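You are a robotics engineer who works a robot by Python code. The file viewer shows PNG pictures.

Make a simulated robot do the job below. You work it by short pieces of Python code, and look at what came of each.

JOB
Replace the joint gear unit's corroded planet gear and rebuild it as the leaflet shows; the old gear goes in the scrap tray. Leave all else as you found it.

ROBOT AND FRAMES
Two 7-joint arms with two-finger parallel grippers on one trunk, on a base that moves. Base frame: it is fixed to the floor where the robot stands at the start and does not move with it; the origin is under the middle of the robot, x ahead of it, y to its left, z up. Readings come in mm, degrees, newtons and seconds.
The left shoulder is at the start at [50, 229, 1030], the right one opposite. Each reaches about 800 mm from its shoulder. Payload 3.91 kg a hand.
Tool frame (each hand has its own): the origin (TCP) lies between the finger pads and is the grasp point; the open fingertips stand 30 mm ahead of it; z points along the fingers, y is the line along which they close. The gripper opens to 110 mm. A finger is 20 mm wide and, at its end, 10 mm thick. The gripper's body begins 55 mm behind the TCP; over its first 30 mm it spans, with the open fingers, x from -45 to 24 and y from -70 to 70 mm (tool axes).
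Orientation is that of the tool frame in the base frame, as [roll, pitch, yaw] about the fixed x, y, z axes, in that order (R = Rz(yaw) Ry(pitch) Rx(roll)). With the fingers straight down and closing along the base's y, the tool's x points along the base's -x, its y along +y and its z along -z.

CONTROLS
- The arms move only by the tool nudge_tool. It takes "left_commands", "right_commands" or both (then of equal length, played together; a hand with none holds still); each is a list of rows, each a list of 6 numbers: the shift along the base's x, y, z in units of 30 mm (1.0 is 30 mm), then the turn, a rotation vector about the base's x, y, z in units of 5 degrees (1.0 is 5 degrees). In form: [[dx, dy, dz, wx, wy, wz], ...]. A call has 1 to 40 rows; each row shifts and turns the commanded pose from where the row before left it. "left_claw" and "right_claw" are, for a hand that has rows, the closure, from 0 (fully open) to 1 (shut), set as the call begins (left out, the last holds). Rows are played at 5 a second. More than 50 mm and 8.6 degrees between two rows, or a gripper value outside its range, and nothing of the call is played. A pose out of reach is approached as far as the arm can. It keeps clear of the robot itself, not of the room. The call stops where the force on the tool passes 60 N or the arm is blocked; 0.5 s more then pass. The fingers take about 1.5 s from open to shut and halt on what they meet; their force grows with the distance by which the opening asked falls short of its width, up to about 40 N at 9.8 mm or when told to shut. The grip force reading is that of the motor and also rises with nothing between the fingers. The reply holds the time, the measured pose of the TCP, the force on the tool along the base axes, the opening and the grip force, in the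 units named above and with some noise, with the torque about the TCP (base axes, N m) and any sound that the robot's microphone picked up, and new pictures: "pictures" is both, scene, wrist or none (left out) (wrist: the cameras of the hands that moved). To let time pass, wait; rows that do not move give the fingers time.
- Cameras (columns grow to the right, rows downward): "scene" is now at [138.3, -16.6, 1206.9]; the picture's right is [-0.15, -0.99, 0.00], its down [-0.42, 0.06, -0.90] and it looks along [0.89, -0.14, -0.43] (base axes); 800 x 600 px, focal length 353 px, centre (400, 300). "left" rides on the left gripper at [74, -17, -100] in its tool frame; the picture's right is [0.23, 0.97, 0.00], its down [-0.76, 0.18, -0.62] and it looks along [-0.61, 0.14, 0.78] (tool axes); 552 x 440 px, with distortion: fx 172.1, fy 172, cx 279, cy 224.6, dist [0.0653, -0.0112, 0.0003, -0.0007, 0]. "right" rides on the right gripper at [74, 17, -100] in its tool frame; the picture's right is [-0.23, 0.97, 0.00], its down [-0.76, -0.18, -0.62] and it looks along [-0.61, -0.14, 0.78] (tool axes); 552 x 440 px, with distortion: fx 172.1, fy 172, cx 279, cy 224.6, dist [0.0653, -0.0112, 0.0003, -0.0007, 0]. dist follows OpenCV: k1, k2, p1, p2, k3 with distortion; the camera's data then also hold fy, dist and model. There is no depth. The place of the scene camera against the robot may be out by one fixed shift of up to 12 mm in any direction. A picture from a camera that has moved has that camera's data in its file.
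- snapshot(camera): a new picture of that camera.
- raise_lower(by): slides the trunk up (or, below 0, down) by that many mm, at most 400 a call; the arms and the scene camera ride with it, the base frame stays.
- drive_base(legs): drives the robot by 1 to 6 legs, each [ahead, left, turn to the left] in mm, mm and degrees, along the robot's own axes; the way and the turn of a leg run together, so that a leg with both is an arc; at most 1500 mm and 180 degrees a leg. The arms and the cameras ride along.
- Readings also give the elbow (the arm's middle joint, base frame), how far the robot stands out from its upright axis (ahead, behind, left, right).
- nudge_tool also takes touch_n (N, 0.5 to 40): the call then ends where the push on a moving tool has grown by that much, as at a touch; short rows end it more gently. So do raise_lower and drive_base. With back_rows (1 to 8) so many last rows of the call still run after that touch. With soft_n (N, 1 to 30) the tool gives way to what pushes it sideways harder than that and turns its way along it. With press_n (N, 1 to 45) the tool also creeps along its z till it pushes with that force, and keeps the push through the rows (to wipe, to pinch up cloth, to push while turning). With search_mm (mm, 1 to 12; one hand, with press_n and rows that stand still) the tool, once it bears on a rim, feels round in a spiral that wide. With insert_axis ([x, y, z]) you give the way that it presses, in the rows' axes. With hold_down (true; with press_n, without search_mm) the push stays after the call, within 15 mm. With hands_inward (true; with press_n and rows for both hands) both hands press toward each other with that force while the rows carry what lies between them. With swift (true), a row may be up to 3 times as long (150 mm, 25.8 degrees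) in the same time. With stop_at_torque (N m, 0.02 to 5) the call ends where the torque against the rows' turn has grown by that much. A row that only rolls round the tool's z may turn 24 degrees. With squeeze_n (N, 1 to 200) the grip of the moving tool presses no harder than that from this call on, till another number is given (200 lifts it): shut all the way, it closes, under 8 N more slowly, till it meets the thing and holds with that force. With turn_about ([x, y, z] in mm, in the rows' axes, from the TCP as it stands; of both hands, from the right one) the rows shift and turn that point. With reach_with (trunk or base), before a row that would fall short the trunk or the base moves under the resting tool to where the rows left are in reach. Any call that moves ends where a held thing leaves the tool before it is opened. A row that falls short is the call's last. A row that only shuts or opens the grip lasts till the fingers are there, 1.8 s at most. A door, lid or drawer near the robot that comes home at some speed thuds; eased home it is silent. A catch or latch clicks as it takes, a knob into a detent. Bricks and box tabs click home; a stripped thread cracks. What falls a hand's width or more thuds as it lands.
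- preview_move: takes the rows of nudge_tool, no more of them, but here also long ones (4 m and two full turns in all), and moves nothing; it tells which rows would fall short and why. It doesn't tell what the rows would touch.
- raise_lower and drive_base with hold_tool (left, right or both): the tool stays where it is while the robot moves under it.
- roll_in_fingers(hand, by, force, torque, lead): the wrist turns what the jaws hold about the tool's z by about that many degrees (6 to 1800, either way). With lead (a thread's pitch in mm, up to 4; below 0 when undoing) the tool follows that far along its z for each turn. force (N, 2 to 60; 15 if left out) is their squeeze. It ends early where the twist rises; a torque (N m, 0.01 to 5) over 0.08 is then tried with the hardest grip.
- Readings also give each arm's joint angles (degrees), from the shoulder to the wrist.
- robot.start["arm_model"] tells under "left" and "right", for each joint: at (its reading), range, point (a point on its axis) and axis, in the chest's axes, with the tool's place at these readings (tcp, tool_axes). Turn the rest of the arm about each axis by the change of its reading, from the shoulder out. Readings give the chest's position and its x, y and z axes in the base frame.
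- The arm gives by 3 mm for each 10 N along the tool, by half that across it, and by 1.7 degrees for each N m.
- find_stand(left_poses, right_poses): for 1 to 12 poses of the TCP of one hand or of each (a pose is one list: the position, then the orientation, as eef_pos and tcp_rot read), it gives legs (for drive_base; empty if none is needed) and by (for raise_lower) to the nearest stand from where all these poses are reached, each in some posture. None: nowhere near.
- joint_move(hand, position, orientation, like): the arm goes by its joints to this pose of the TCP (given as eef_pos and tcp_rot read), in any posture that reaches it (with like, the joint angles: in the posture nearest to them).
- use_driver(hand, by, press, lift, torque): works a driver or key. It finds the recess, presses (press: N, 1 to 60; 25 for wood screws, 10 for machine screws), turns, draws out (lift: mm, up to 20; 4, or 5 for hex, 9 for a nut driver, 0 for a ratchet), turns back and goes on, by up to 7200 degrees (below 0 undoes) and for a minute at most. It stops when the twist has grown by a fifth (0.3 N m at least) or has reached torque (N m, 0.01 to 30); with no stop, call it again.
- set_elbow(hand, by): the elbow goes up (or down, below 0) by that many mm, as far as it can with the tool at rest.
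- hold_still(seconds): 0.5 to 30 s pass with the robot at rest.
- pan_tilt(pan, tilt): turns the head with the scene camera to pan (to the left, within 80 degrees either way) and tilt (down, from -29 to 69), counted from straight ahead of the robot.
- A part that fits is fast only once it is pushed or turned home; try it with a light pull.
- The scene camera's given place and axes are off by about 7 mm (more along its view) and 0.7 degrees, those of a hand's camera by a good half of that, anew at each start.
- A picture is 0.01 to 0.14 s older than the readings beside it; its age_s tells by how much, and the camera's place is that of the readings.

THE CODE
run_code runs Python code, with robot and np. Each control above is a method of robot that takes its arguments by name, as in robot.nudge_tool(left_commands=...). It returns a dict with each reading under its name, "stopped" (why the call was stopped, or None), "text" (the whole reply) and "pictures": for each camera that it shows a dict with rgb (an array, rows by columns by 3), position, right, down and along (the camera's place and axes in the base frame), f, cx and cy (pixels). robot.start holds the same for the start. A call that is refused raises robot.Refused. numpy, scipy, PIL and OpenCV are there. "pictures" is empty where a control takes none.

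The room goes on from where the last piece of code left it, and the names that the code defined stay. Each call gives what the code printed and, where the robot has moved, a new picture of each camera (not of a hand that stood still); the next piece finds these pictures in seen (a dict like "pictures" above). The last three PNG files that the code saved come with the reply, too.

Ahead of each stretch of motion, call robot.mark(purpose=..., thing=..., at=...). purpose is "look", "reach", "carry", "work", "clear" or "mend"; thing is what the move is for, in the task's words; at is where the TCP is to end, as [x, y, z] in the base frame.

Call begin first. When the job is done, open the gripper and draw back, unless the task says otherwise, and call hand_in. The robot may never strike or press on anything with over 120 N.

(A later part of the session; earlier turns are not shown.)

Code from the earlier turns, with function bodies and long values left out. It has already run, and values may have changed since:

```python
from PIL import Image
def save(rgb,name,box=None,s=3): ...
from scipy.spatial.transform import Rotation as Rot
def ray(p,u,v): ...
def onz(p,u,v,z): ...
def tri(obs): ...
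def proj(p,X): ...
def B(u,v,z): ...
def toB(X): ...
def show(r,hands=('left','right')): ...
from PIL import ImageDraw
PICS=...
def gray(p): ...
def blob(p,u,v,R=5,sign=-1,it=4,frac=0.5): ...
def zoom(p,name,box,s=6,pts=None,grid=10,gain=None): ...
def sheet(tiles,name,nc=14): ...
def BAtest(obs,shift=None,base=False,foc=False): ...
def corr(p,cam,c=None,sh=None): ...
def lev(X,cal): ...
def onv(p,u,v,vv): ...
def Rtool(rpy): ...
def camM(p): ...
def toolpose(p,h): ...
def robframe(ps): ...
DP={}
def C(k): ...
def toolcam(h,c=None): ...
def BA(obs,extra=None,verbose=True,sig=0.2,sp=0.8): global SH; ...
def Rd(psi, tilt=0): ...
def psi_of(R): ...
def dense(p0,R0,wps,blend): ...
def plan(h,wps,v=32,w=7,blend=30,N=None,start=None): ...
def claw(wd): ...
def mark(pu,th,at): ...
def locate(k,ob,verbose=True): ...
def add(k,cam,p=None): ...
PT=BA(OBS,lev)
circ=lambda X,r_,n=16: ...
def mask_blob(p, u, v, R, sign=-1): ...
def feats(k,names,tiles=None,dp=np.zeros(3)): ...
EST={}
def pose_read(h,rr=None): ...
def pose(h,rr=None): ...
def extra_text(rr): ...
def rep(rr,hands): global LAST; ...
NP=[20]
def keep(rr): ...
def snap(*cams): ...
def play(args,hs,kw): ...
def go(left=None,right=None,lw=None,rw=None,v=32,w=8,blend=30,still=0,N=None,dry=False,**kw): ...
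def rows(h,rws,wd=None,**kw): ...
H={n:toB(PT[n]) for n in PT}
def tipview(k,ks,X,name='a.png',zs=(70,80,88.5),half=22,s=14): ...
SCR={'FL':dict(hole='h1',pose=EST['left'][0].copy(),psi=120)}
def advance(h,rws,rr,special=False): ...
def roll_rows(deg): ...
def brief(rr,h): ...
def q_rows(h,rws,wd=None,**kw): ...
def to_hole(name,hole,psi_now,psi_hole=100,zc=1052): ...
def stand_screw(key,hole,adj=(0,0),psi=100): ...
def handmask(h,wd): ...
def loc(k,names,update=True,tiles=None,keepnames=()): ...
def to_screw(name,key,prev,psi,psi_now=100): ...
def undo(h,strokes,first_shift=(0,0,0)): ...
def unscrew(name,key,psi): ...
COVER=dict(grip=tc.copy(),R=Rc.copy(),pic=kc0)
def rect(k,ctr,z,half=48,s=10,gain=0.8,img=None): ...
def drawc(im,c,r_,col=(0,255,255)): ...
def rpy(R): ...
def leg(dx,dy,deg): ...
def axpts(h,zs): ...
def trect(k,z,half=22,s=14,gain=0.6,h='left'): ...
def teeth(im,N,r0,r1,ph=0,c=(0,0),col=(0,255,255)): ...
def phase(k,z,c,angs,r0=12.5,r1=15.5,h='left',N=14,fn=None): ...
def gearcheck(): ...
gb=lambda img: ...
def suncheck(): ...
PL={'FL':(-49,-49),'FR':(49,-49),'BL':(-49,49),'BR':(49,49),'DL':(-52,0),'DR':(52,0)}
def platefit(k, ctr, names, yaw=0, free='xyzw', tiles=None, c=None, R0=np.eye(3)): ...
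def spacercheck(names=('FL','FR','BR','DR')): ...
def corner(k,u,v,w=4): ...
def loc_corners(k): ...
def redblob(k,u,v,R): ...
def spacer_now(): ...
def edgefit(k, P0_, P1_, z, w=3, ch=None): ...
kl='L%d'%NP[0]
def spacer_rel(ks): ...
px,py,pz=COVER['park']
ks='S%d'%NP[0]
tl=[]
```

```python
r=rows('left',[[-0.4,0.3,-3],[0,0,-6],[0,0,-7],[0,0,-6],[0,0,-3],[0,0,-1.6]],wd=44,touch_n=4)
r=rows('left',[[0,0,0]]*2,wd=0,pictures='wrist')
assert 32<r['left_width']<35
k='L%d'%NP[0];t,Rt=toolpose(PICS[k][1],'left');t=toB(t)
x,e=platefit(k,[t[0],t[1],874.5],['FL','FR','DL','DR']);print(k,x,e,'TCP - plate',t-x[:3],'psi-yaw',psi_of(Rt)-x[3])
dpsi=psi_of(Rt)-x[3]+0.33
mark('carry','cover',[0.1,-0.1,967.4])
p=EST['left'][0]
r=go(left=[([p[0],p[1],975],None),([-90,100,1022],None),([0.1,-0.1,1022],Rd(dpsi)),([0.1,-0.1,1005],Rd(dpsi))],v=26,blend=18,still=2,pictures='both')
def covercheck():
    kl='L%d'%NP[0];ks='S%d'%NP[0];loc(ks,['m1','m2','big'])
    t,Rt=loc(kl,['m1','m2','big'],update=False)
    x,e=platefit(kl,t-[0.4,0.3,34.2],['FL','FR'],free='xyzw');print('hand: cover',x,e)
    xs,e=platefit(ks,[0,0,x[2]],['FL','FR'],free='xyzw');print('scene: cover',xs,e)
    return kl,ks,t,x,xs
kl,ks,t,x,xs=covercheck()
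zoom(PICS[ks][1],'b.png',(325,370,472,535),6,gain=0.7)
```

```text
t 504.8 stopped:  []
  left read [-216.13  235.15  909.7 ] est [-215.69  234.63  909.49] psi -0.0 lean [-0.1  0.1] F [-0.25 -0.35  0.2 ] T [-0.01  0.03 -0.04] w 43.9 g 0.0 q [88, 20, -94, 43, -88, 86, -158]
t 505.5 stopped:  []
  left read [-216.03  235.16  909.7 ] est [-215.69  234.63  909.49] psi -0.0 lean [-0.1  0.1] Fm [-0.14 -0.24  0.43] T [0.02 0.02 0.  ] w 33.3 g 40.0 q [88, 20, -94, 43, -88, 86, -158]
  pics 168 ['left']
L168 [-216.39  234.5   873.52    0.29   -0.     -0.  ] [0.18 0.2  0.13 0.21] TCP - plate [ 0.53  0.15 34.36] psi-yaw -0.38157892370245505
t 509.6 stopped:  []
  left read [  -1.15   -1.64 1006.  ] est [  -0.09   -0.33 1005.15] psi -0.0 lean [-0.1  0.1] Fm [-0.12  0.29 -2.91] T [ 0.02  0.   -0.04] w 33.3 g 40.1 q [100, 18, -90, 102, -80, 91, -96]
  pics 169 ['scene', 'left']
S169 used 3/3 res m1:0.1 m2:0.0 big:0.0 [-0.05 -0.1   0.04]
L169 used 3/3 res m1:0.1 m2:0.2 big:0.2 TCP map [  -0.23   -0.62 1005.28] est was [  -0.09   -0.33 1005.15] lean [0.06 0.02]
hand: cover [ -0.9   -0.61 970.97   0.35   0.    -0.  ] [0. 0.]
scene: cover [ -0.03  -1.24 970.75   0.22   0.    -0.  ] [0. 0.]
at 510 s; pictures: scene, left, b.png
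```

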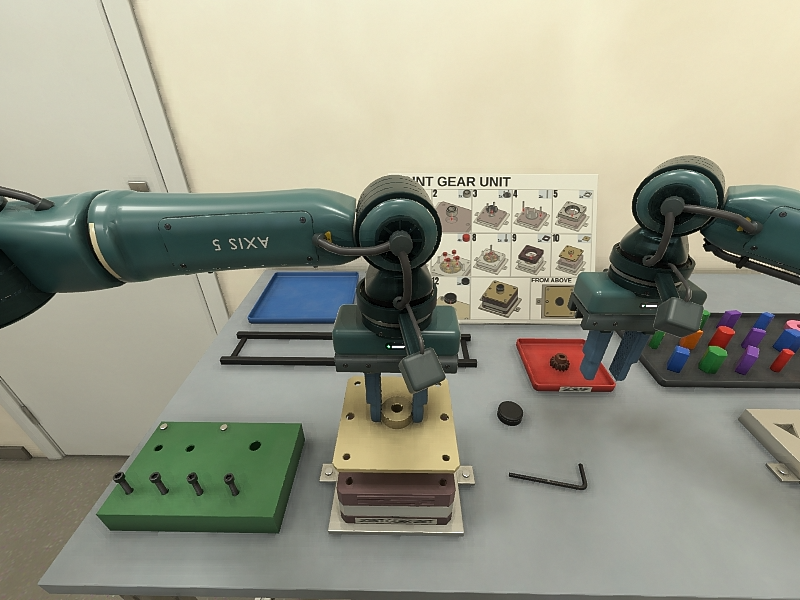

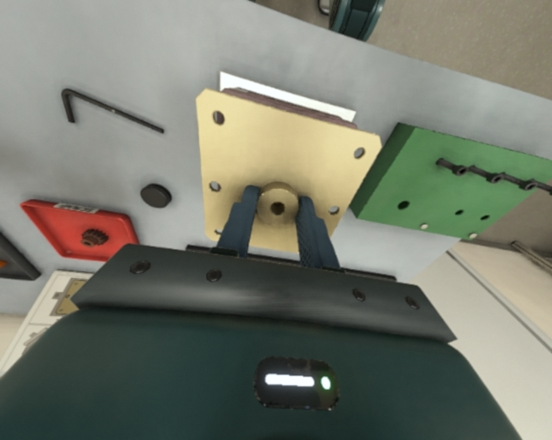

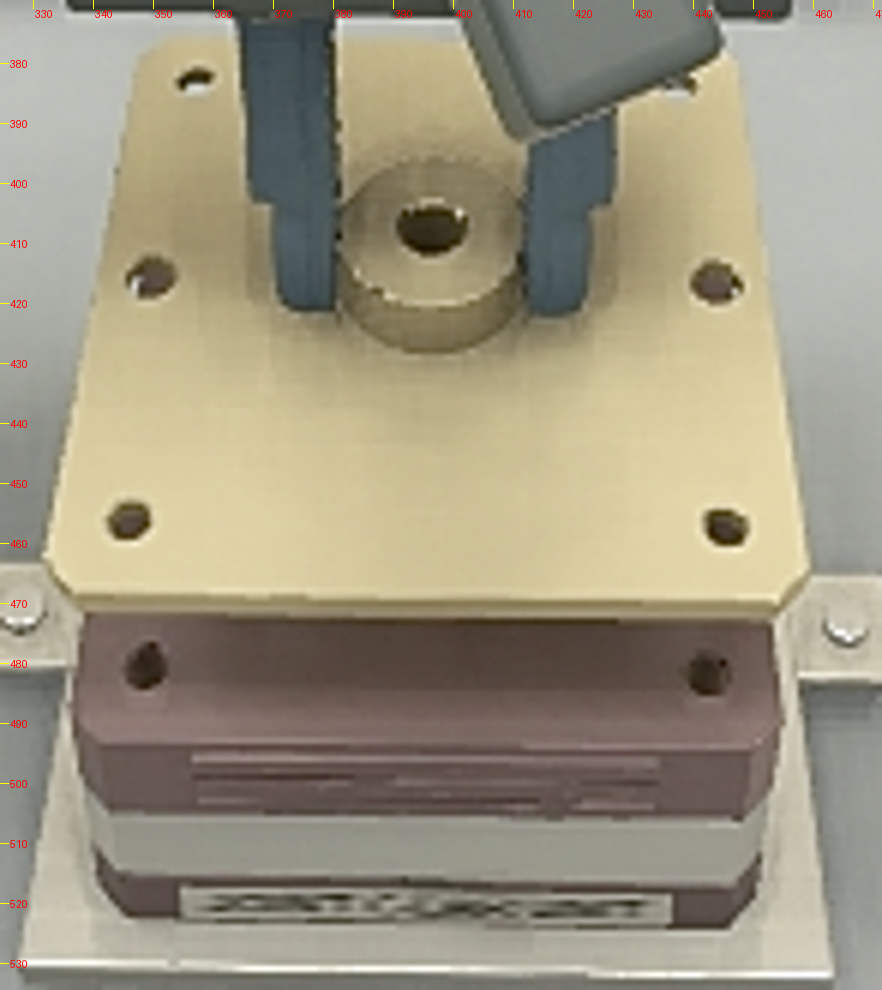

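```python
import inspect
mark('carry','cover',[0,0.2,967.4])
r=go(left=[([0.0,0.2,1001],Rd(0)),([0.0,0.2,977.5],Rd(0))],v=5,blend=1,touch_n=4,pictures='both')
kl,ks,t,x,xs=covercheck();print(t)
```

```text
t 511.7 stopped:  []
  left read [  0.06  -2.14 978.  ] est [ -0.    0.2 977.5] psi -0.0 lean [-0.1  0.1] F [ 0.31  0.56 -3.1 ] T [0.02 0.   0.01] w 33.3 g 39.7 q [97, 18, -92, 103, -83, 89, -95]
  pics 170 ['scene', 'left']
S170 used 3/3 res m1:0.1 m2:0.0 big:0.0 [-0.08 -0.05  0.05]
L170 used 3/3 res m1:0.1 m2:0.0 big:0.2 TCP map [  0.61  -0.4  978.56] est was [ -0.    0.2 977.5] lean [ 0.06 -0.03]
hand: cover [ -0.04  -0.4  944.1    0.35   0.    -0.  ] [0. 0.]
scene: cover [  0.5   -0.8  943.85   0.09   0.     0.  ] [0. 0.]
[  0.61  -0.4  978.56]
at 512 s; pictures: scene, left
```

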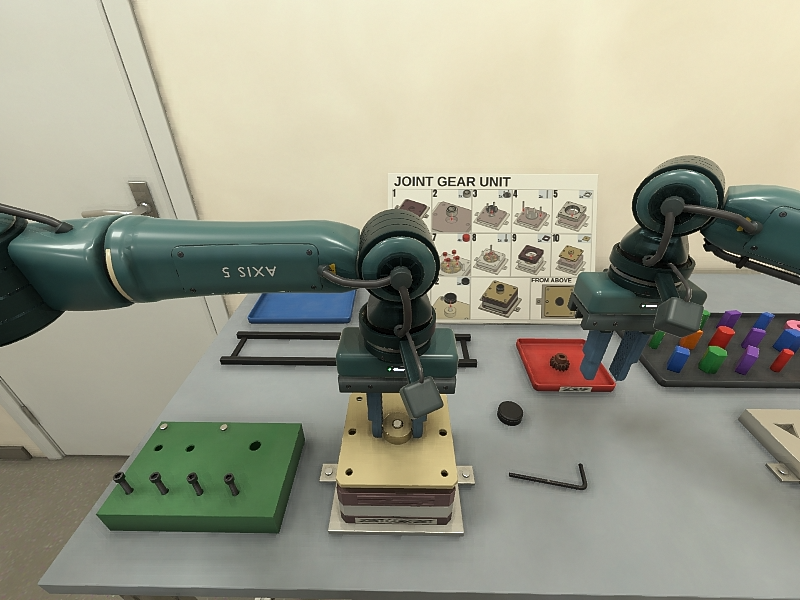

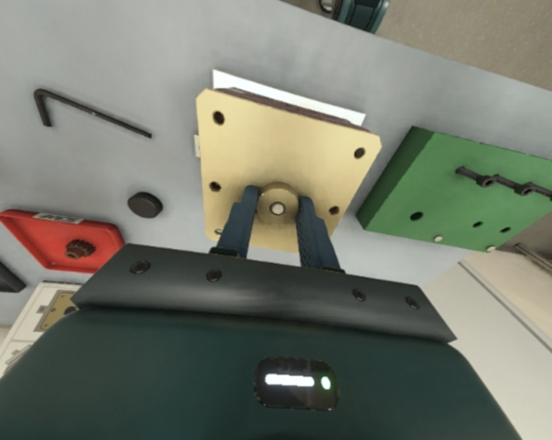

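```python
r=go(left=[([-0.3,0.4,965.5],Rd(-0.2))],v=2.5,blend=1,touch_n=5,pictures='both')
kl,ks,t,x,xs=covercheck();print(t)
```

```text
t 513.9 stopped: stopped in row 7 (left hand): the force on the tool changed by as much as was asked; the commanded pose now li []
  left read [ -1.2   -0.12 967.2 ] est [ -0.3   0.4 967.2] psi -0.0 lean [-0.1  0.1] F [ 0.   0.  -3.2] T [ 0.   -0.01 -0.02] w 33.3 g 40.4 q [96, 18, -92, 103, -84, 88, -95]
  pics 171 ['scene', 'left']
S171 used 3/3 res m1:0.1 m2:0.1 big:0.0 [ 0.01 -0.07 -0.  ]
L171 used 3/3 res m1:0.1 m2:0.0 big:0.1 TCP map [  0.64   0.33 967.97] est was [ -0.3   0.4 967.2] lean [ 0.06 -0.11]
hand: cover [ -0.03   0.28 933.59   0.37   0.    -0.  ] [0. 0.]
scene: cover [  0.49   0.25 932.51   0.16   0.    -0.  ] [0.01 0.01]
[  0.64   0.33 967.97]
at 514 s; pictures: scene, left
```

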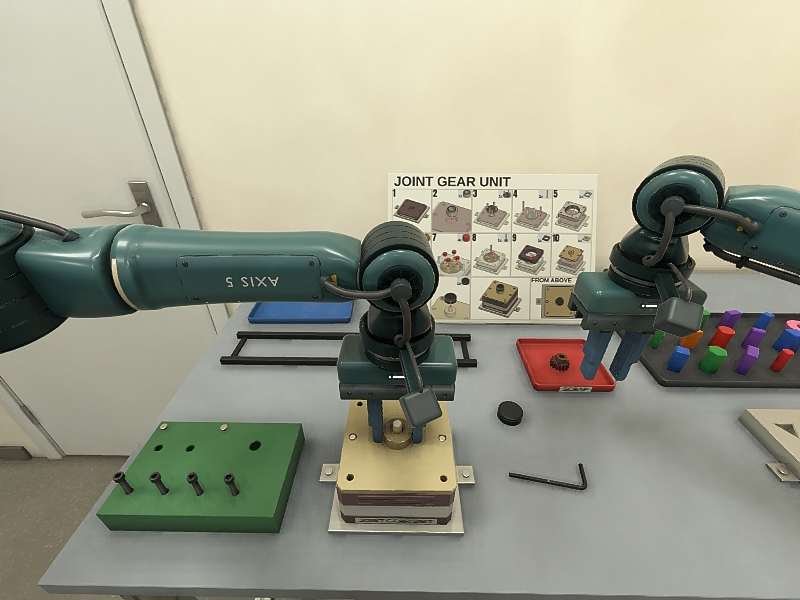

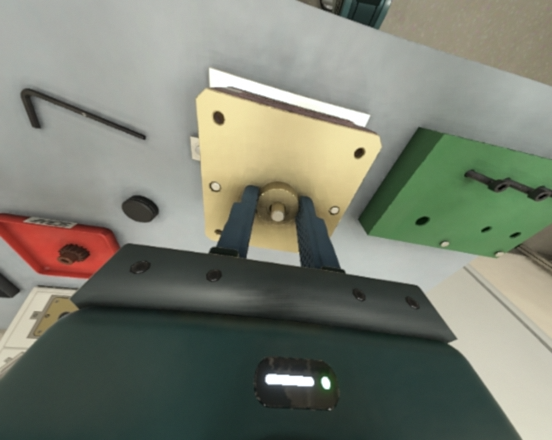

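```python
snap('left','scene')
kl,ks,t,x,xs=covercheck();print(t)
tl=[]
for k in (kl,ks):
    for n in ('dL','dR'):
        im=rect(k,H[n][:2],932.8,half=9,s=22);d=ImageDraw.Draw(im);a,b=im.info['f'](*H[n][:2]);d.ellipse([a-2,b-2,a+2,b+2],fill=(255,0,0));tl.append(im)
sheet(tl,'a.png',2)
```

```text
S172 used 3/3 res m1:0.1 m2:0.1 big:0.0 [ 0.02 -0.08  0.01]
L172 used 3/3 res m1:0.1 m2:0.0 big:0.1 TCP map [  0.63   0.33 967.96] est was [ -0.3   0.4 967.2] lean [ 0.06 -0.11]
hand: cover [ -0.04   0.28 933.58   0.37   0.    -0.  ] [0. 0.]
scene: cover [  0.51   0.24 932.51   0.16   0.    -0.  ] [0.01 0.01]
[  0.63   0.33 967.96]
at 514 s; pictures: a.png
```

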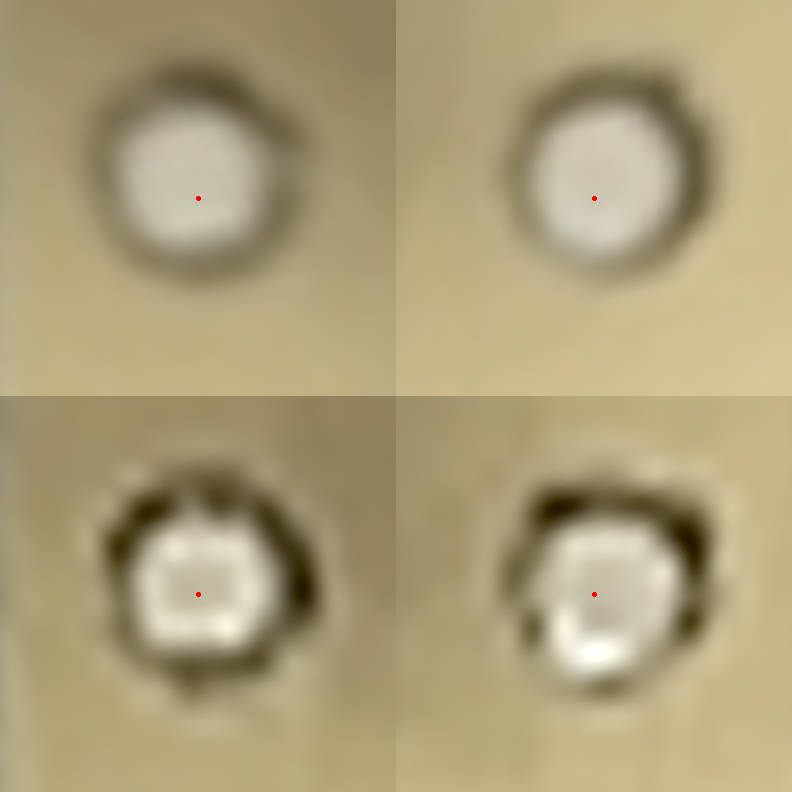

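```python
tl=[]
for k in ('S172','L172'):
    for n in ('h1','h2','h3','h4'):
        X=np.array([B(*H[n][:2],z) for z in (892.5,917.5,923.5)])
        uv=proj(C(k),X);u,v=uv.mean(0).round().astype(int)
        tl.append(zoom(PICS[k][1],None,(u-18,v-18,u+18,v+18),10,gain=0.6,grid=5,pts=uv))
sheet(tl,'a.png',4)
print(SCR)
```

```text
{'FL': {'hole': 'h1', 'pose': array([-300.1 ,  -46.42,  950.54]), 'psi': 120}, 'BR': {'hole': 'h2', 'pose': array([-260.  ,  -45.54,  951.1 ]), 'psi': 100}, 'FR': {'hole': 'h3', 'pose': array([-219.71,  -45.79,  951.25]), 'psi': 100}, 'BL': {'hole': 'h4', 'pose': array([-179.33,  -45.33,  951.5 ]), 'psi': 100}}
at 514 s; pictures: a.png
```

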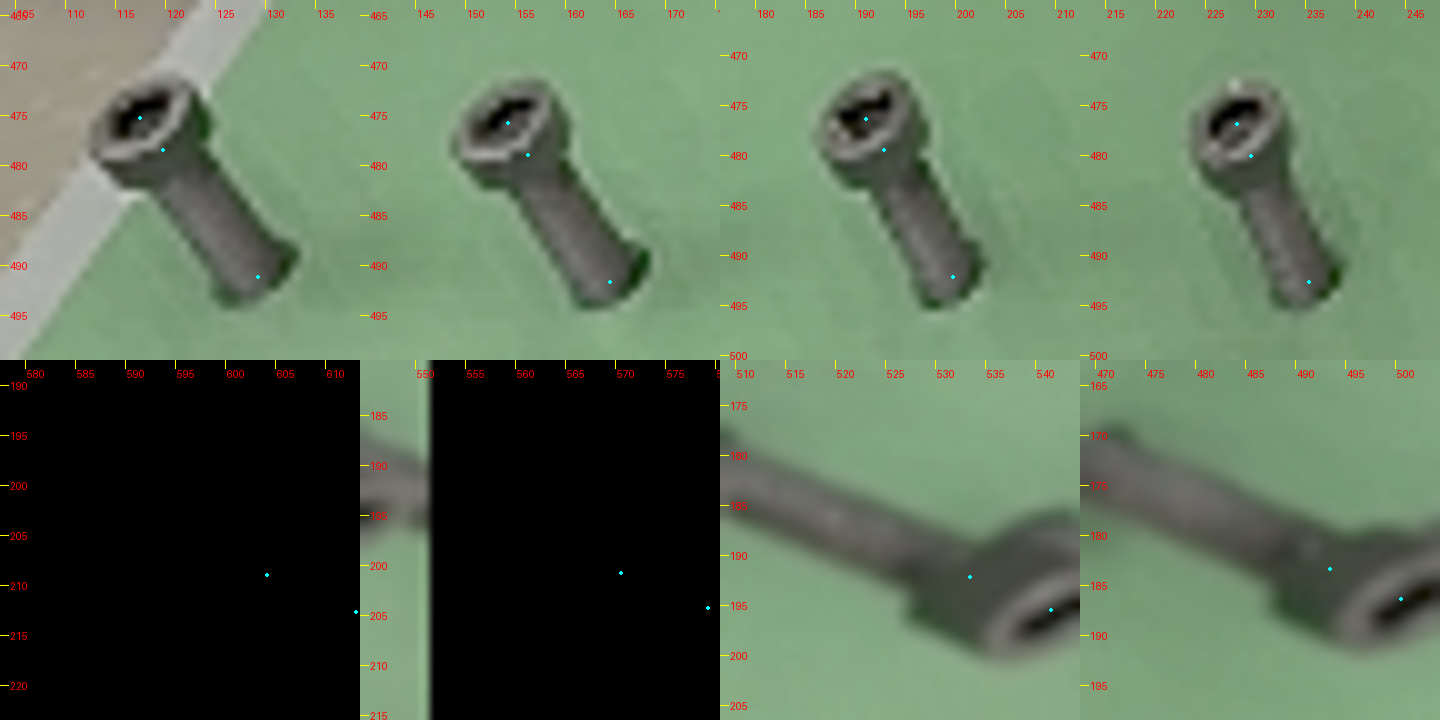

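```python
ims=[]
for k in ['S1','S2','S3','S4','S5','S6']:
    p=PICS[k][1];ims.append(Image.fromarray(np.asarray(p['rgb'])).resize((400,300)))
sheet(ims,'a.png',3)
```

```text
at 514 s; pictures: a.png
```

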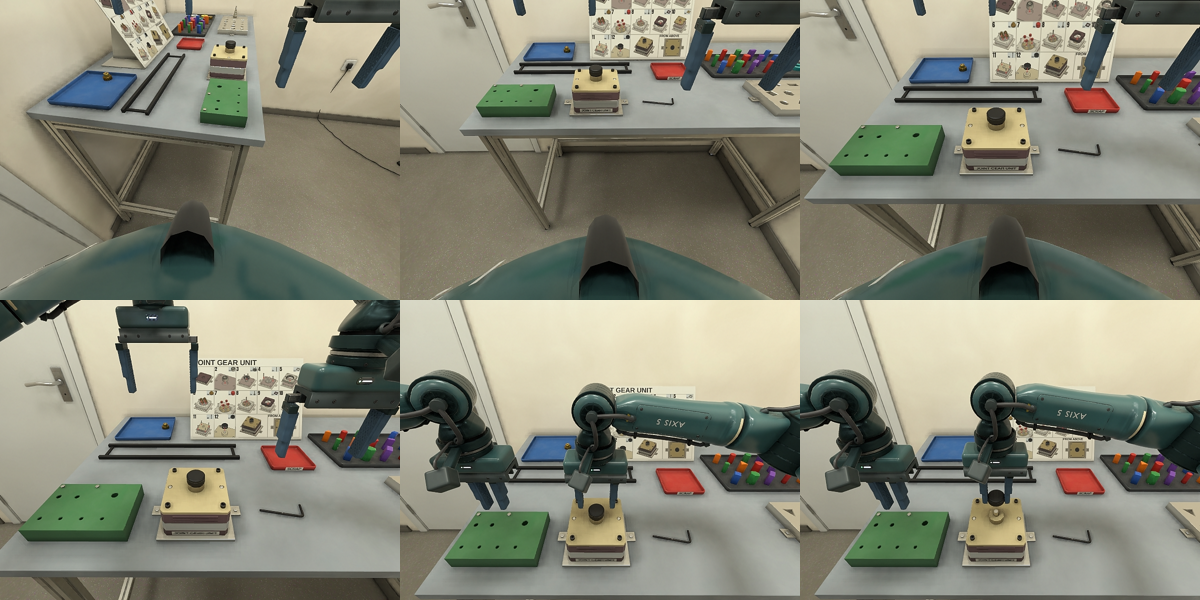

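```python
a=zoom(PICS['S4'][1],None,(378,225,600,285),6,grid=0)
b=zoom(PICS['S3'][1],None,(376,105,622,168),6,grid=0)
sheet([a,b],'a.png',1)
```

```text
at 514 s; pictures: a.png
```

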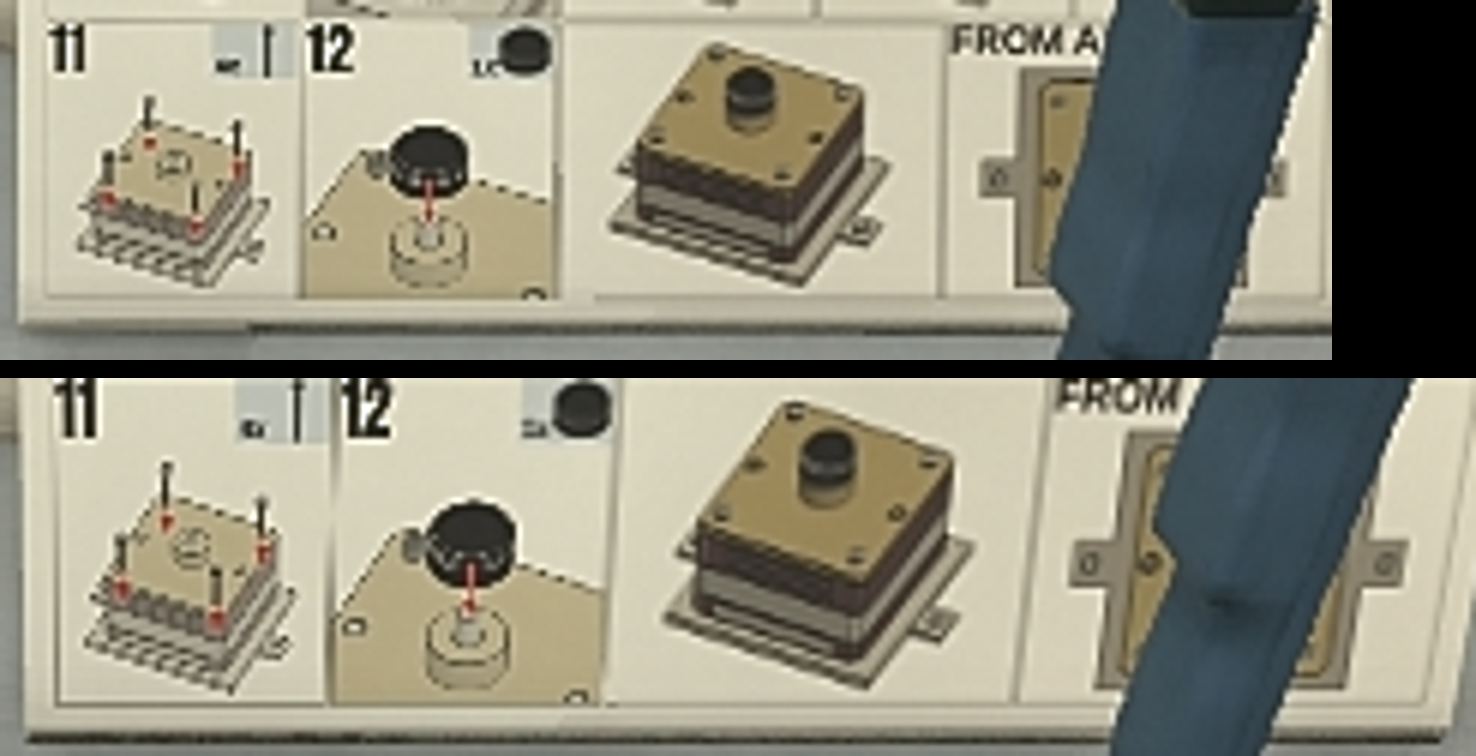

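```python
r=rows('left',[[-0.35,-0.35,-0.4],[0,0,-0.4],[0,0,0]])
mark('clear','cover',[0,0,1000])
r=rows('left',[[0,0,0]]*2+[[0,0,3],[0,0,8]],wd=42) if False else None
EST['left'][0]=np.array([0.3,0.0,967.2])
mark('reach','screw',[-180.2,-45.5,951.3])
r=go(left=[([0.3,0,1010],Rd(0)),([-180.2,-45.5,1005],Rd(110)),([-180.2,-45.5,966],Rd(110))],lw=42,v=30,blend=18,dry=True)
```

```text
t 514.6 stopped:  []
  left read [  0.15  -1.52 968.2 ] est [ -0.65   0.05 966.4 ] psi -0.0 lean [-0.1  0.1] F [ 1.22 -0.6  -0.2 ] T [ 0.14 -0.05  0.  ] w 33.3 g 40.3 q [96, 18, -92, 103, -84, 88, -95]
19 rows every row is in reach
at 515 s; pictures: scene
```

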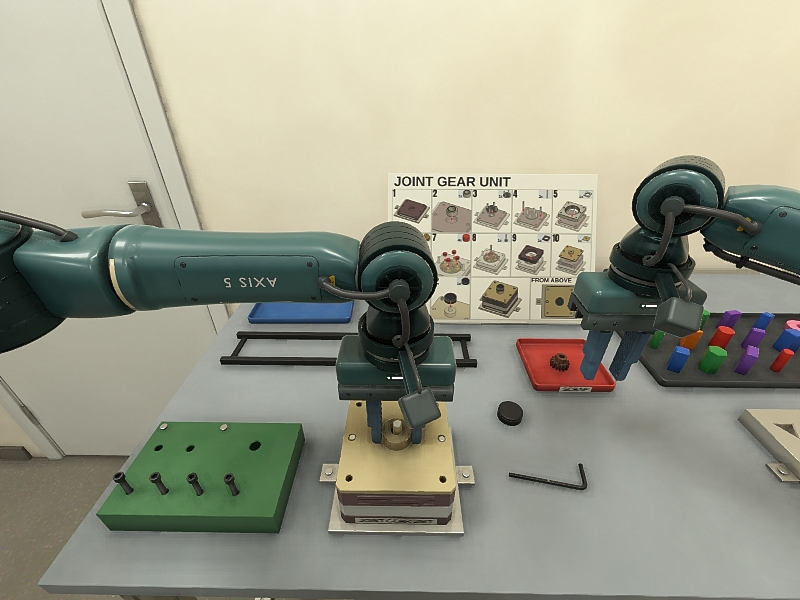

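```python
snap('left','scene')
kl,ks,t,x,xs=covercheck();print(t)
tl=[]
for k in (kl,ks):
    for n in ('dL','dR'):
        im=rect(k,H[n][:2],932.8,half=9,s=18);d=ImageDraw.Draw(im);a,b=im.info['f'](*H[n][:2]);d.ellipse([a-2,b-2,a+2,b+2],fill=(255,0,0));tl.append(im)
sheet(tl,'a.png',2)
```

```text
S174 used 3/3 res m1:0.1 m2:0.1 big:0.0 [-0.   -0.15  0.07]
L174 used 3/3 res m1:0.2 m2:0.2 big:0.0 TCP map [  0.03  -1.01 968.11] est was [  0.3   0.  967.2] lean [0.07 0.11]
hand: cover [ -0.62  -0.95 933.62   0.31   0.    -0.  ] [0. 0.]
scene: cover [ -0.5   -0.72 932.88   0.27   0.    -0.  ] [0. 0.]
[  0.03  -1.01 968.11]
at 515 s; pictures: a.png
```

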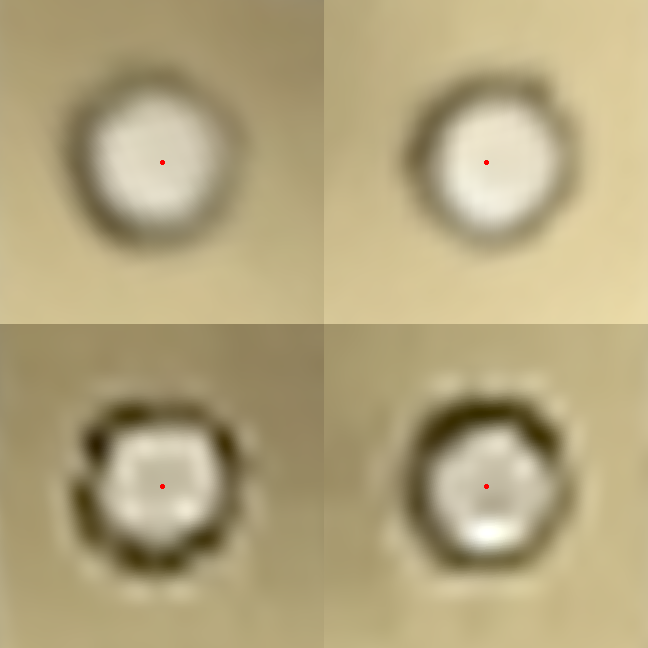

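```python
EST['left'][0]=np.array([0.03,-0.9,967.6])
mark('clear','cover',[0,-0.9,1005])
r=rows('left',[[0,0,0]]*2+[[0,0,1]],wd=43)
mark('reach','screw',[-180.2,-45.5,951.3])
r=go(left=[([0,-0.9,1012],Rd(0)),([-180.2,-45.5,1005],Rd(110)),([-180.2,-45.5,966],Rd(110))],v=30,blend=16,pictures='both')
kl='L%d'%NP[0];ks='S%d'%NP[0]
loc(ks,['m1','m2','big']);loc(kl,['m1','m2','big','oFL','oBL','oFR','oBR'],update=False)
xs,e=platefit(ks,[0,0,932.6],['FL','FR','BL','BR'],free='xyzw');print('scene: cover',xs,e)
```

```text
t 515.9 stopped:  []
  left read [  0.17  -1.62 968.4 ] est [  0.03  -0.9  968.6 ] psi -0.0 lean [-0.1  0.1] F [-0.94  0.14 -0.1 ] T [-0.01 -0.   -0.02] w 43.7 g 0.1 q [96, 18, -92, 103, -84, 88, -95]
t 520.0 stopped:  []
  left read [-180.5   -45.05  964.6 ] est [-180.25  -45.43  965.79] psi 110.0 lean [0.34 0.23] F [-0.21  0.07  0.9 ] T [-0.02  0.02  0.02] w 43.7 g 0.1 q [102, 54, -98, 128, -84, 87, 2]
  pics 176 ['scene', 'left']
S176 used 0/3 res m1:2.8 m2:2.8 big:2.1 [-0.97  2.89 -0.17]
L176 used 3/3 res m1:0.0 m2:0.1 big:0.0 TCP map [-180.83  -44.93  964.11] est was [-180.25  -45.43  965.79] lean [0.27 0.11]
scene: cover [ -1.59   2.59 932.13   0.33   0.     0.  ] [0.05 0.   0.1  0.07]
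at 520 s; pictures: scene, left
```

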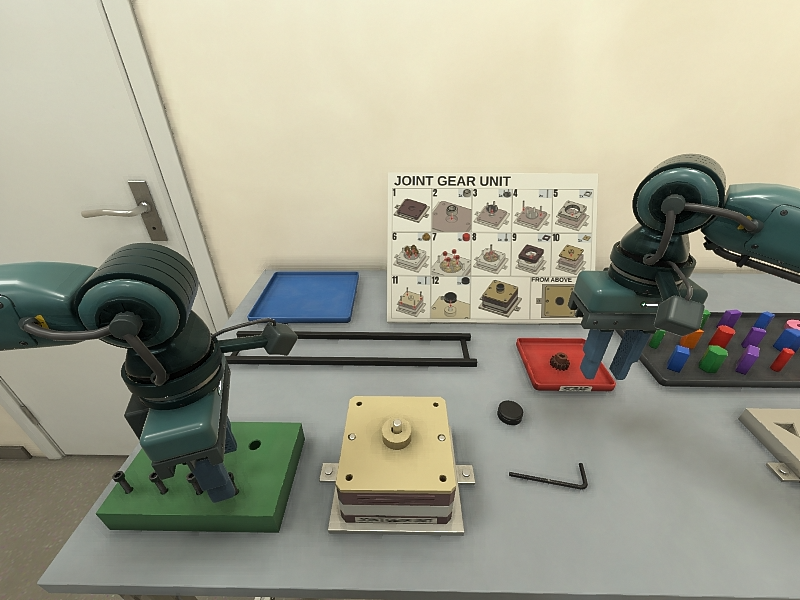

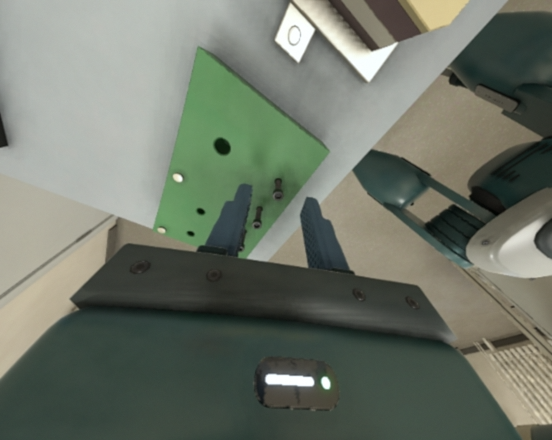

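```python
DP['S176']=DP['S174'].copy()
xs,e=platefit('S176',[0,0,932.6],['FL','FR','BL','BR'],free='xyzw');print('scene: cover',xs,e)
print(PL)
def headview(k,n,name='a.png'):
    h=PICS[k][0];t,Rt=toolpose(PICS[k][1],h);t=t+DP.get(k,0)
    tb=toB(t);ax=[t+Rt@[0,0,(tb[2]-z)] for z in (923.5,)]
    X=np.array([B(*H[n][:2],z) for z in (892.5,923.5)]+ax)
    uv=proj(C(k),X);u,v=uv[:2].mean(0).round().astype(int)
    zoom(PICS[k][1],name,(u-16,v-18,u+16,v+18),20,gain=0.5,grid=5,pts=uv);print(uv)
headview('L176','h4')
```

```text
scene: cover [ -0.62  -0.43 932.34   0.33   0.     0.  ] [0.05 0.   0.1  0.07]
{'FL': (-49, -49), 'FR': (49, -49), 'BL': (-49, 49), 'BR': (49, 49), 'DL': (-52, 0), 'DR': (52, 0)}
[[277.85 180.69]
 [277.65 195.24]
 [276.76 195.22]]
at 520 s; pictures: a.png
```

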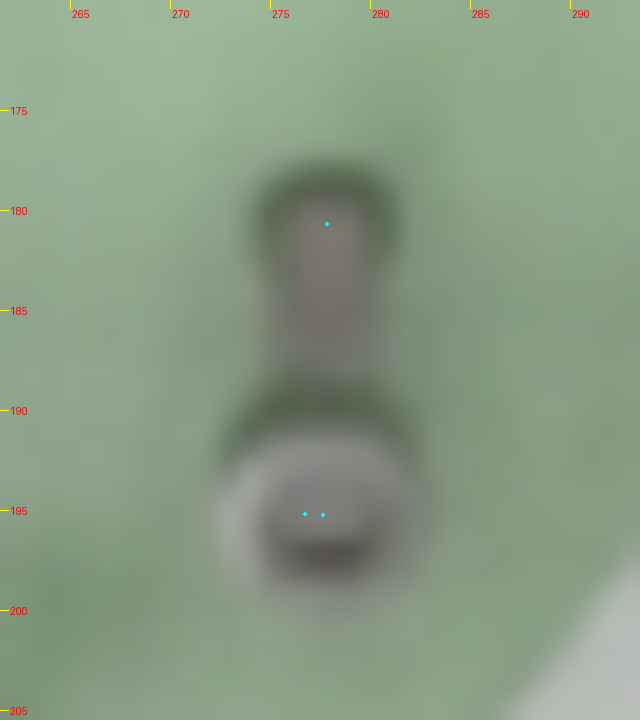

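```python
EST['left'][0]=np.array([-180.7,-44.9,964.1])
r=go(left=[([-180.2,-45.5,951.2],Rd(110))],lw=18,v=6,still=1)
r=q_rows('left',[[0,0,0]]*2,wd=0,pictures='both')
loc('L%d'%NP[0],['m1','m2','big'],update=True)
```

```text
t 521.2 stopped:  []
  left read [-181.08  -45.86  951.6 ] est [-180.2  -45.5  951.2] psi 110.0 lean [-0.2   0.25] F [-0.31  0.66  0.5 ] T [-0.01 -0.   -0.01] w 18.6 g 0.0 q [102, 54, -101, 128, -86, 85, 3]
  t 522.0   [-180.94  -46.04  951.7 ] psi 110 F [ 0.35 -0.85  0.9 ] T [-0.02 -0.01 -0.04] w 8.7
L178 used 3/3 res m1:0.1 m2:0.2 big:0.1 TCP map [-180.48  -45.59  950.72] est was [-180.2  -45.5  951.2] lean [-0.15  0.17]
at 522 s; pictures: scene, left
```

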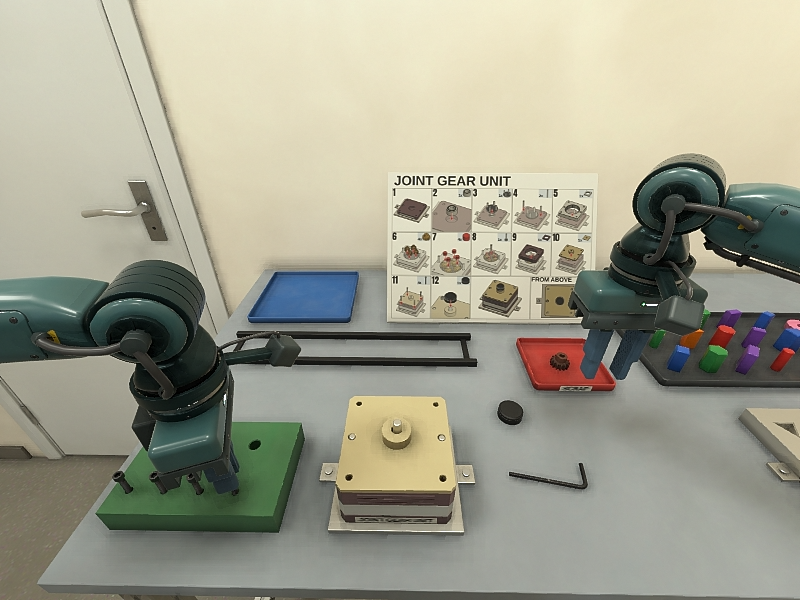

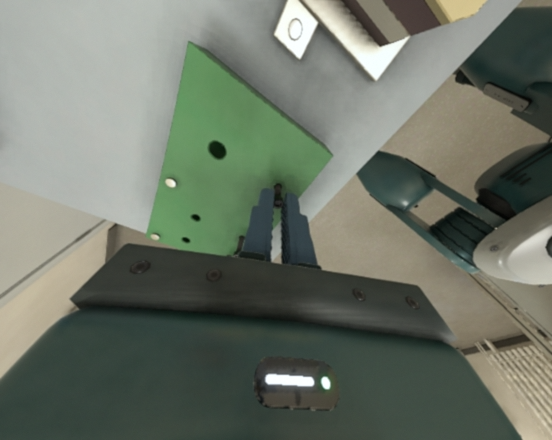

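```python
p=EST['left'][0].copy();hb=H['oBL']
wp=[([p[0],p[1],1008],Rd(110)),([-120,-5,1046],Rd(170)),([hb[0],hb[1],1046],Rd(233)),([hb[0],hb[1],1026],Rd(233))]
go(left=wp,v=30,blend=16,dry=True)
mark('carry','screw',[hb[0],hb[1],970.5])
r=go(left=wp,v=30,blend=16,still=1,pictures='both')
kl='L%d'%NP[0];ks='S%d'%NP[0]
loc(ks,['m1','m2','big']);loc(kl,['m1','m2','big','oFL','oBR','oFR'],update=False)
tipview(kl,ks,PT['oBL'])
```

```text
20 rows every row is in reach
t 526.4 stopped:  []
  left read [ -48.17   47.57 1026.1 ] est [ -49.12   48.54 1026.02] psi -126.9 lean [-0.2 -0.1] F [-0.35  0.25  0.1 ] T [-0.04 -0.01  0.01] w 8.7 g 40.3 q [114, 22, -104, 96, -69, 84, 122]
  pics 179 ['scene', 'left']
S179 used 3/3 res m1:0.0 m2:0.1 big:0.1 [ 0.03 -0.4   0.37]
L179 used 2/2 res big:0.3 oFL:0.7 TCP map [ -49.56   47.55 1026.27] est was [ -49.12   48.54 1026.02] lean [-0.05 -0.22]
at 526 s; pictures: scene, left, a.png
```

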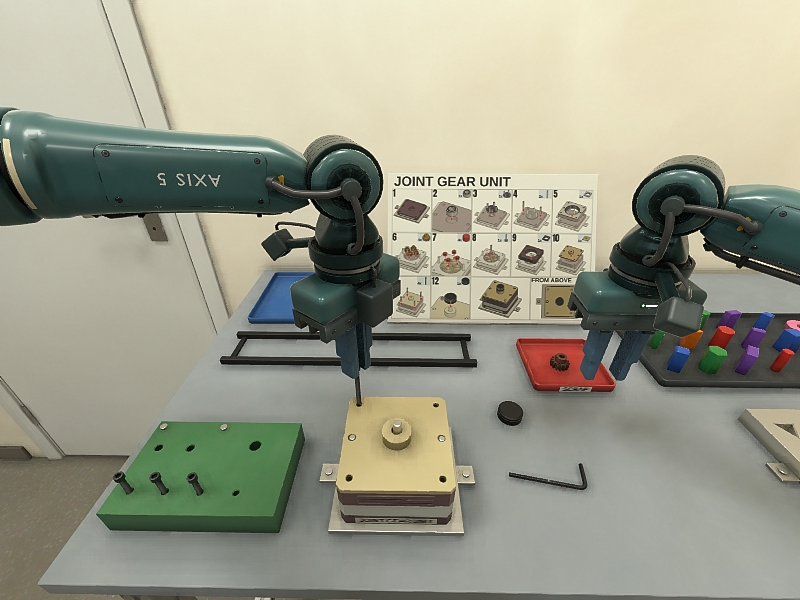

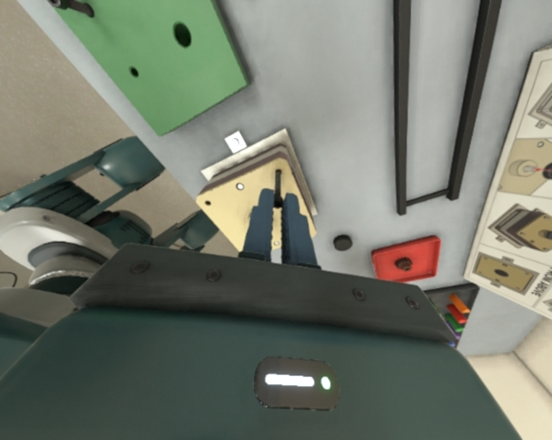

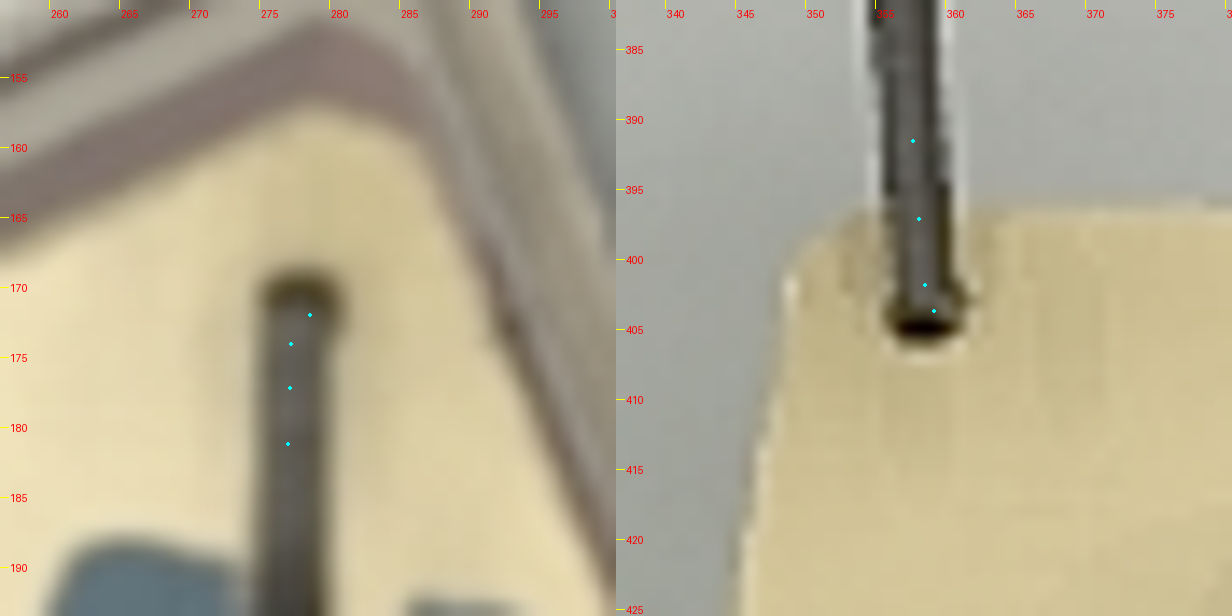

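```python
Rz=Rot.from_euler('z',0.33,degrees=True).as_matrix()
for n in ('FL','FR','BL','BR'):
    H['o'+n]=Rz@np.array([*PL[n],0.])+[-0.62,-0.43,932.6];PT['o'+n]=B(*H['o'+n])
t,Rt=loc(kl,['m1','m2','big','oFL','oBR','oFR'],update=False)
EST['left'][0]=np.array([-49.6,47.5,1026.2])
r=go(left=[([-49.5,48.3,1023],Rd(233)),([-49.5,48.3,1008],Rd(233))],v=4,blend=1,touch_n=3,pictures='both')
kl='L%d'%NP[0];ks='S%d'%NP[0]
loc(ks,['m1','m2','big']);loc(kl,['m1','m2','big','oFL','oBR','oFR'],update=False)
tipview(kl,ks,PT['oBL'],zs=(50,60,70))
```

```text
L179 used 2/2 res big:0.2 oFL:0.3 TCP map [ -49.58   47.48 1026.29] est was [ -49.12   48.54 1026.02] lean [-0.05 -0.22]
t 528.1 stopped:  []
  left read [ -49.32   47.17 1009.2 ] est [ -49.5   48.3 1008. ] psi -127.0 lean [-0.2 -0.1] F [-0.14 -0.94 -0.2 ] T [ 0.04 -0.03  0.  ] w 8.7 g 40.3 q [112, 22, -105, 97, -70, 82, 123]
  pics 180 ['scene', 'left']
S180 used 3/3 res m1:0.0 m2:0.0 big:0.0 [-0.   -0.28  0.17]
L180 used 2/3 res big:0.2 oFL:0.3 TCP map [ -49.51   48.44 1008.57] est was [ -49.5   48.3 1008. ] lean [-0.15 -0.25]
at 528 s; pictures: scene, left, a.png
```

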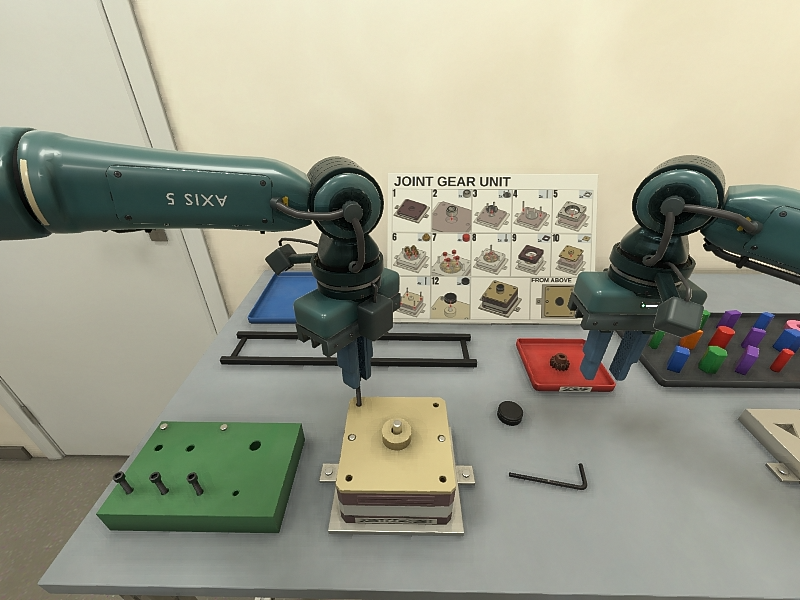

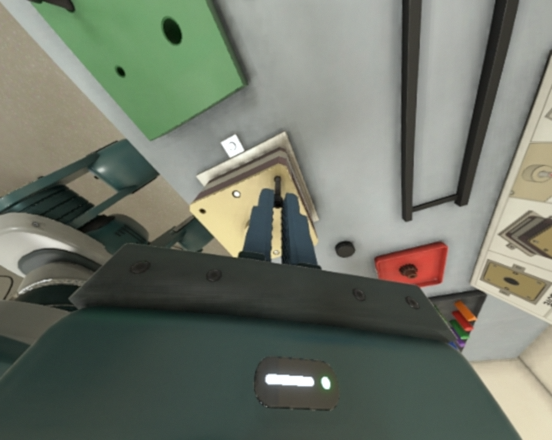

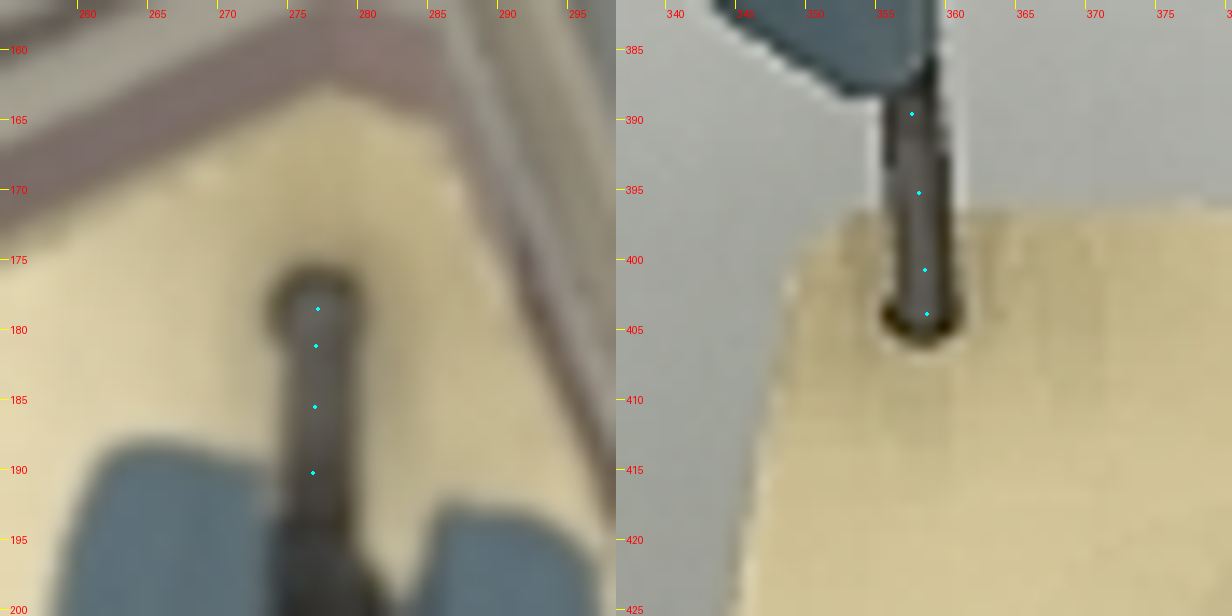

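```python
EST['left'][0]=np.array([-49.5,48.4,1008.4])
r=go(left=[([-49.3,48.7,974],Rd(233))],v=5,blend=1,touch_n=3)
if not r['stopped']:
    r=go(left=[([-49.3,48.7,967],Rd(233))],v=1.5,blend=1,touch_n=3,pictures='both')
kl='L%d'%NP[0];ks='S%d'%NP[0]
loc(ks,['m1','m2','big']);loc(kl,['m1','m2','big','oFL','oBR','oFR'],update=False)
tipview(kl,ks,PT['oBL'],zs=(27.2,33.2))
```

```text
t 530.4 stopped:  []
  left read [-49.09  48.83 974.7 ] est [-49.3  48.7 974. ] psi -127.0 lean [-0.2 -0.1] F [ 0.54 -0.21 -0.8 ] T [ 0.03  0.02 -0.02] w 8.7 g 39.7 q [109, 22, -107, 98, -74, 78, 124]
t 532.2 stopped: stopped in row 6 (left hand): the force on the tool changed by as much as was asked; the commanded pose now li []
  left read [-49.37  46.86 971.7 ] est [-49.3  48.7 971.7] psi -127.0 lean [-0.12 -0.16] F [-0.15  0.28  0.8 ] T [-0.04 -0.05 -0.03] w 8.7 g 40.7 q [108, 22, -107, 98, -74, 78, 124]
  pics 182 ['scene', 'left']
S182 used 3/3 res m1:0.1 m2:0.0 big:0.1 [ 0.04 -0.33  0.23]
L182 used 1/2 res oFL:0.0 TCP map [-49.37  48.19 969.68] est was [-49.3  48.7 971.7] lean [-0.04 -0.15]
at 532 s; pictures: scene, left, a.png
```

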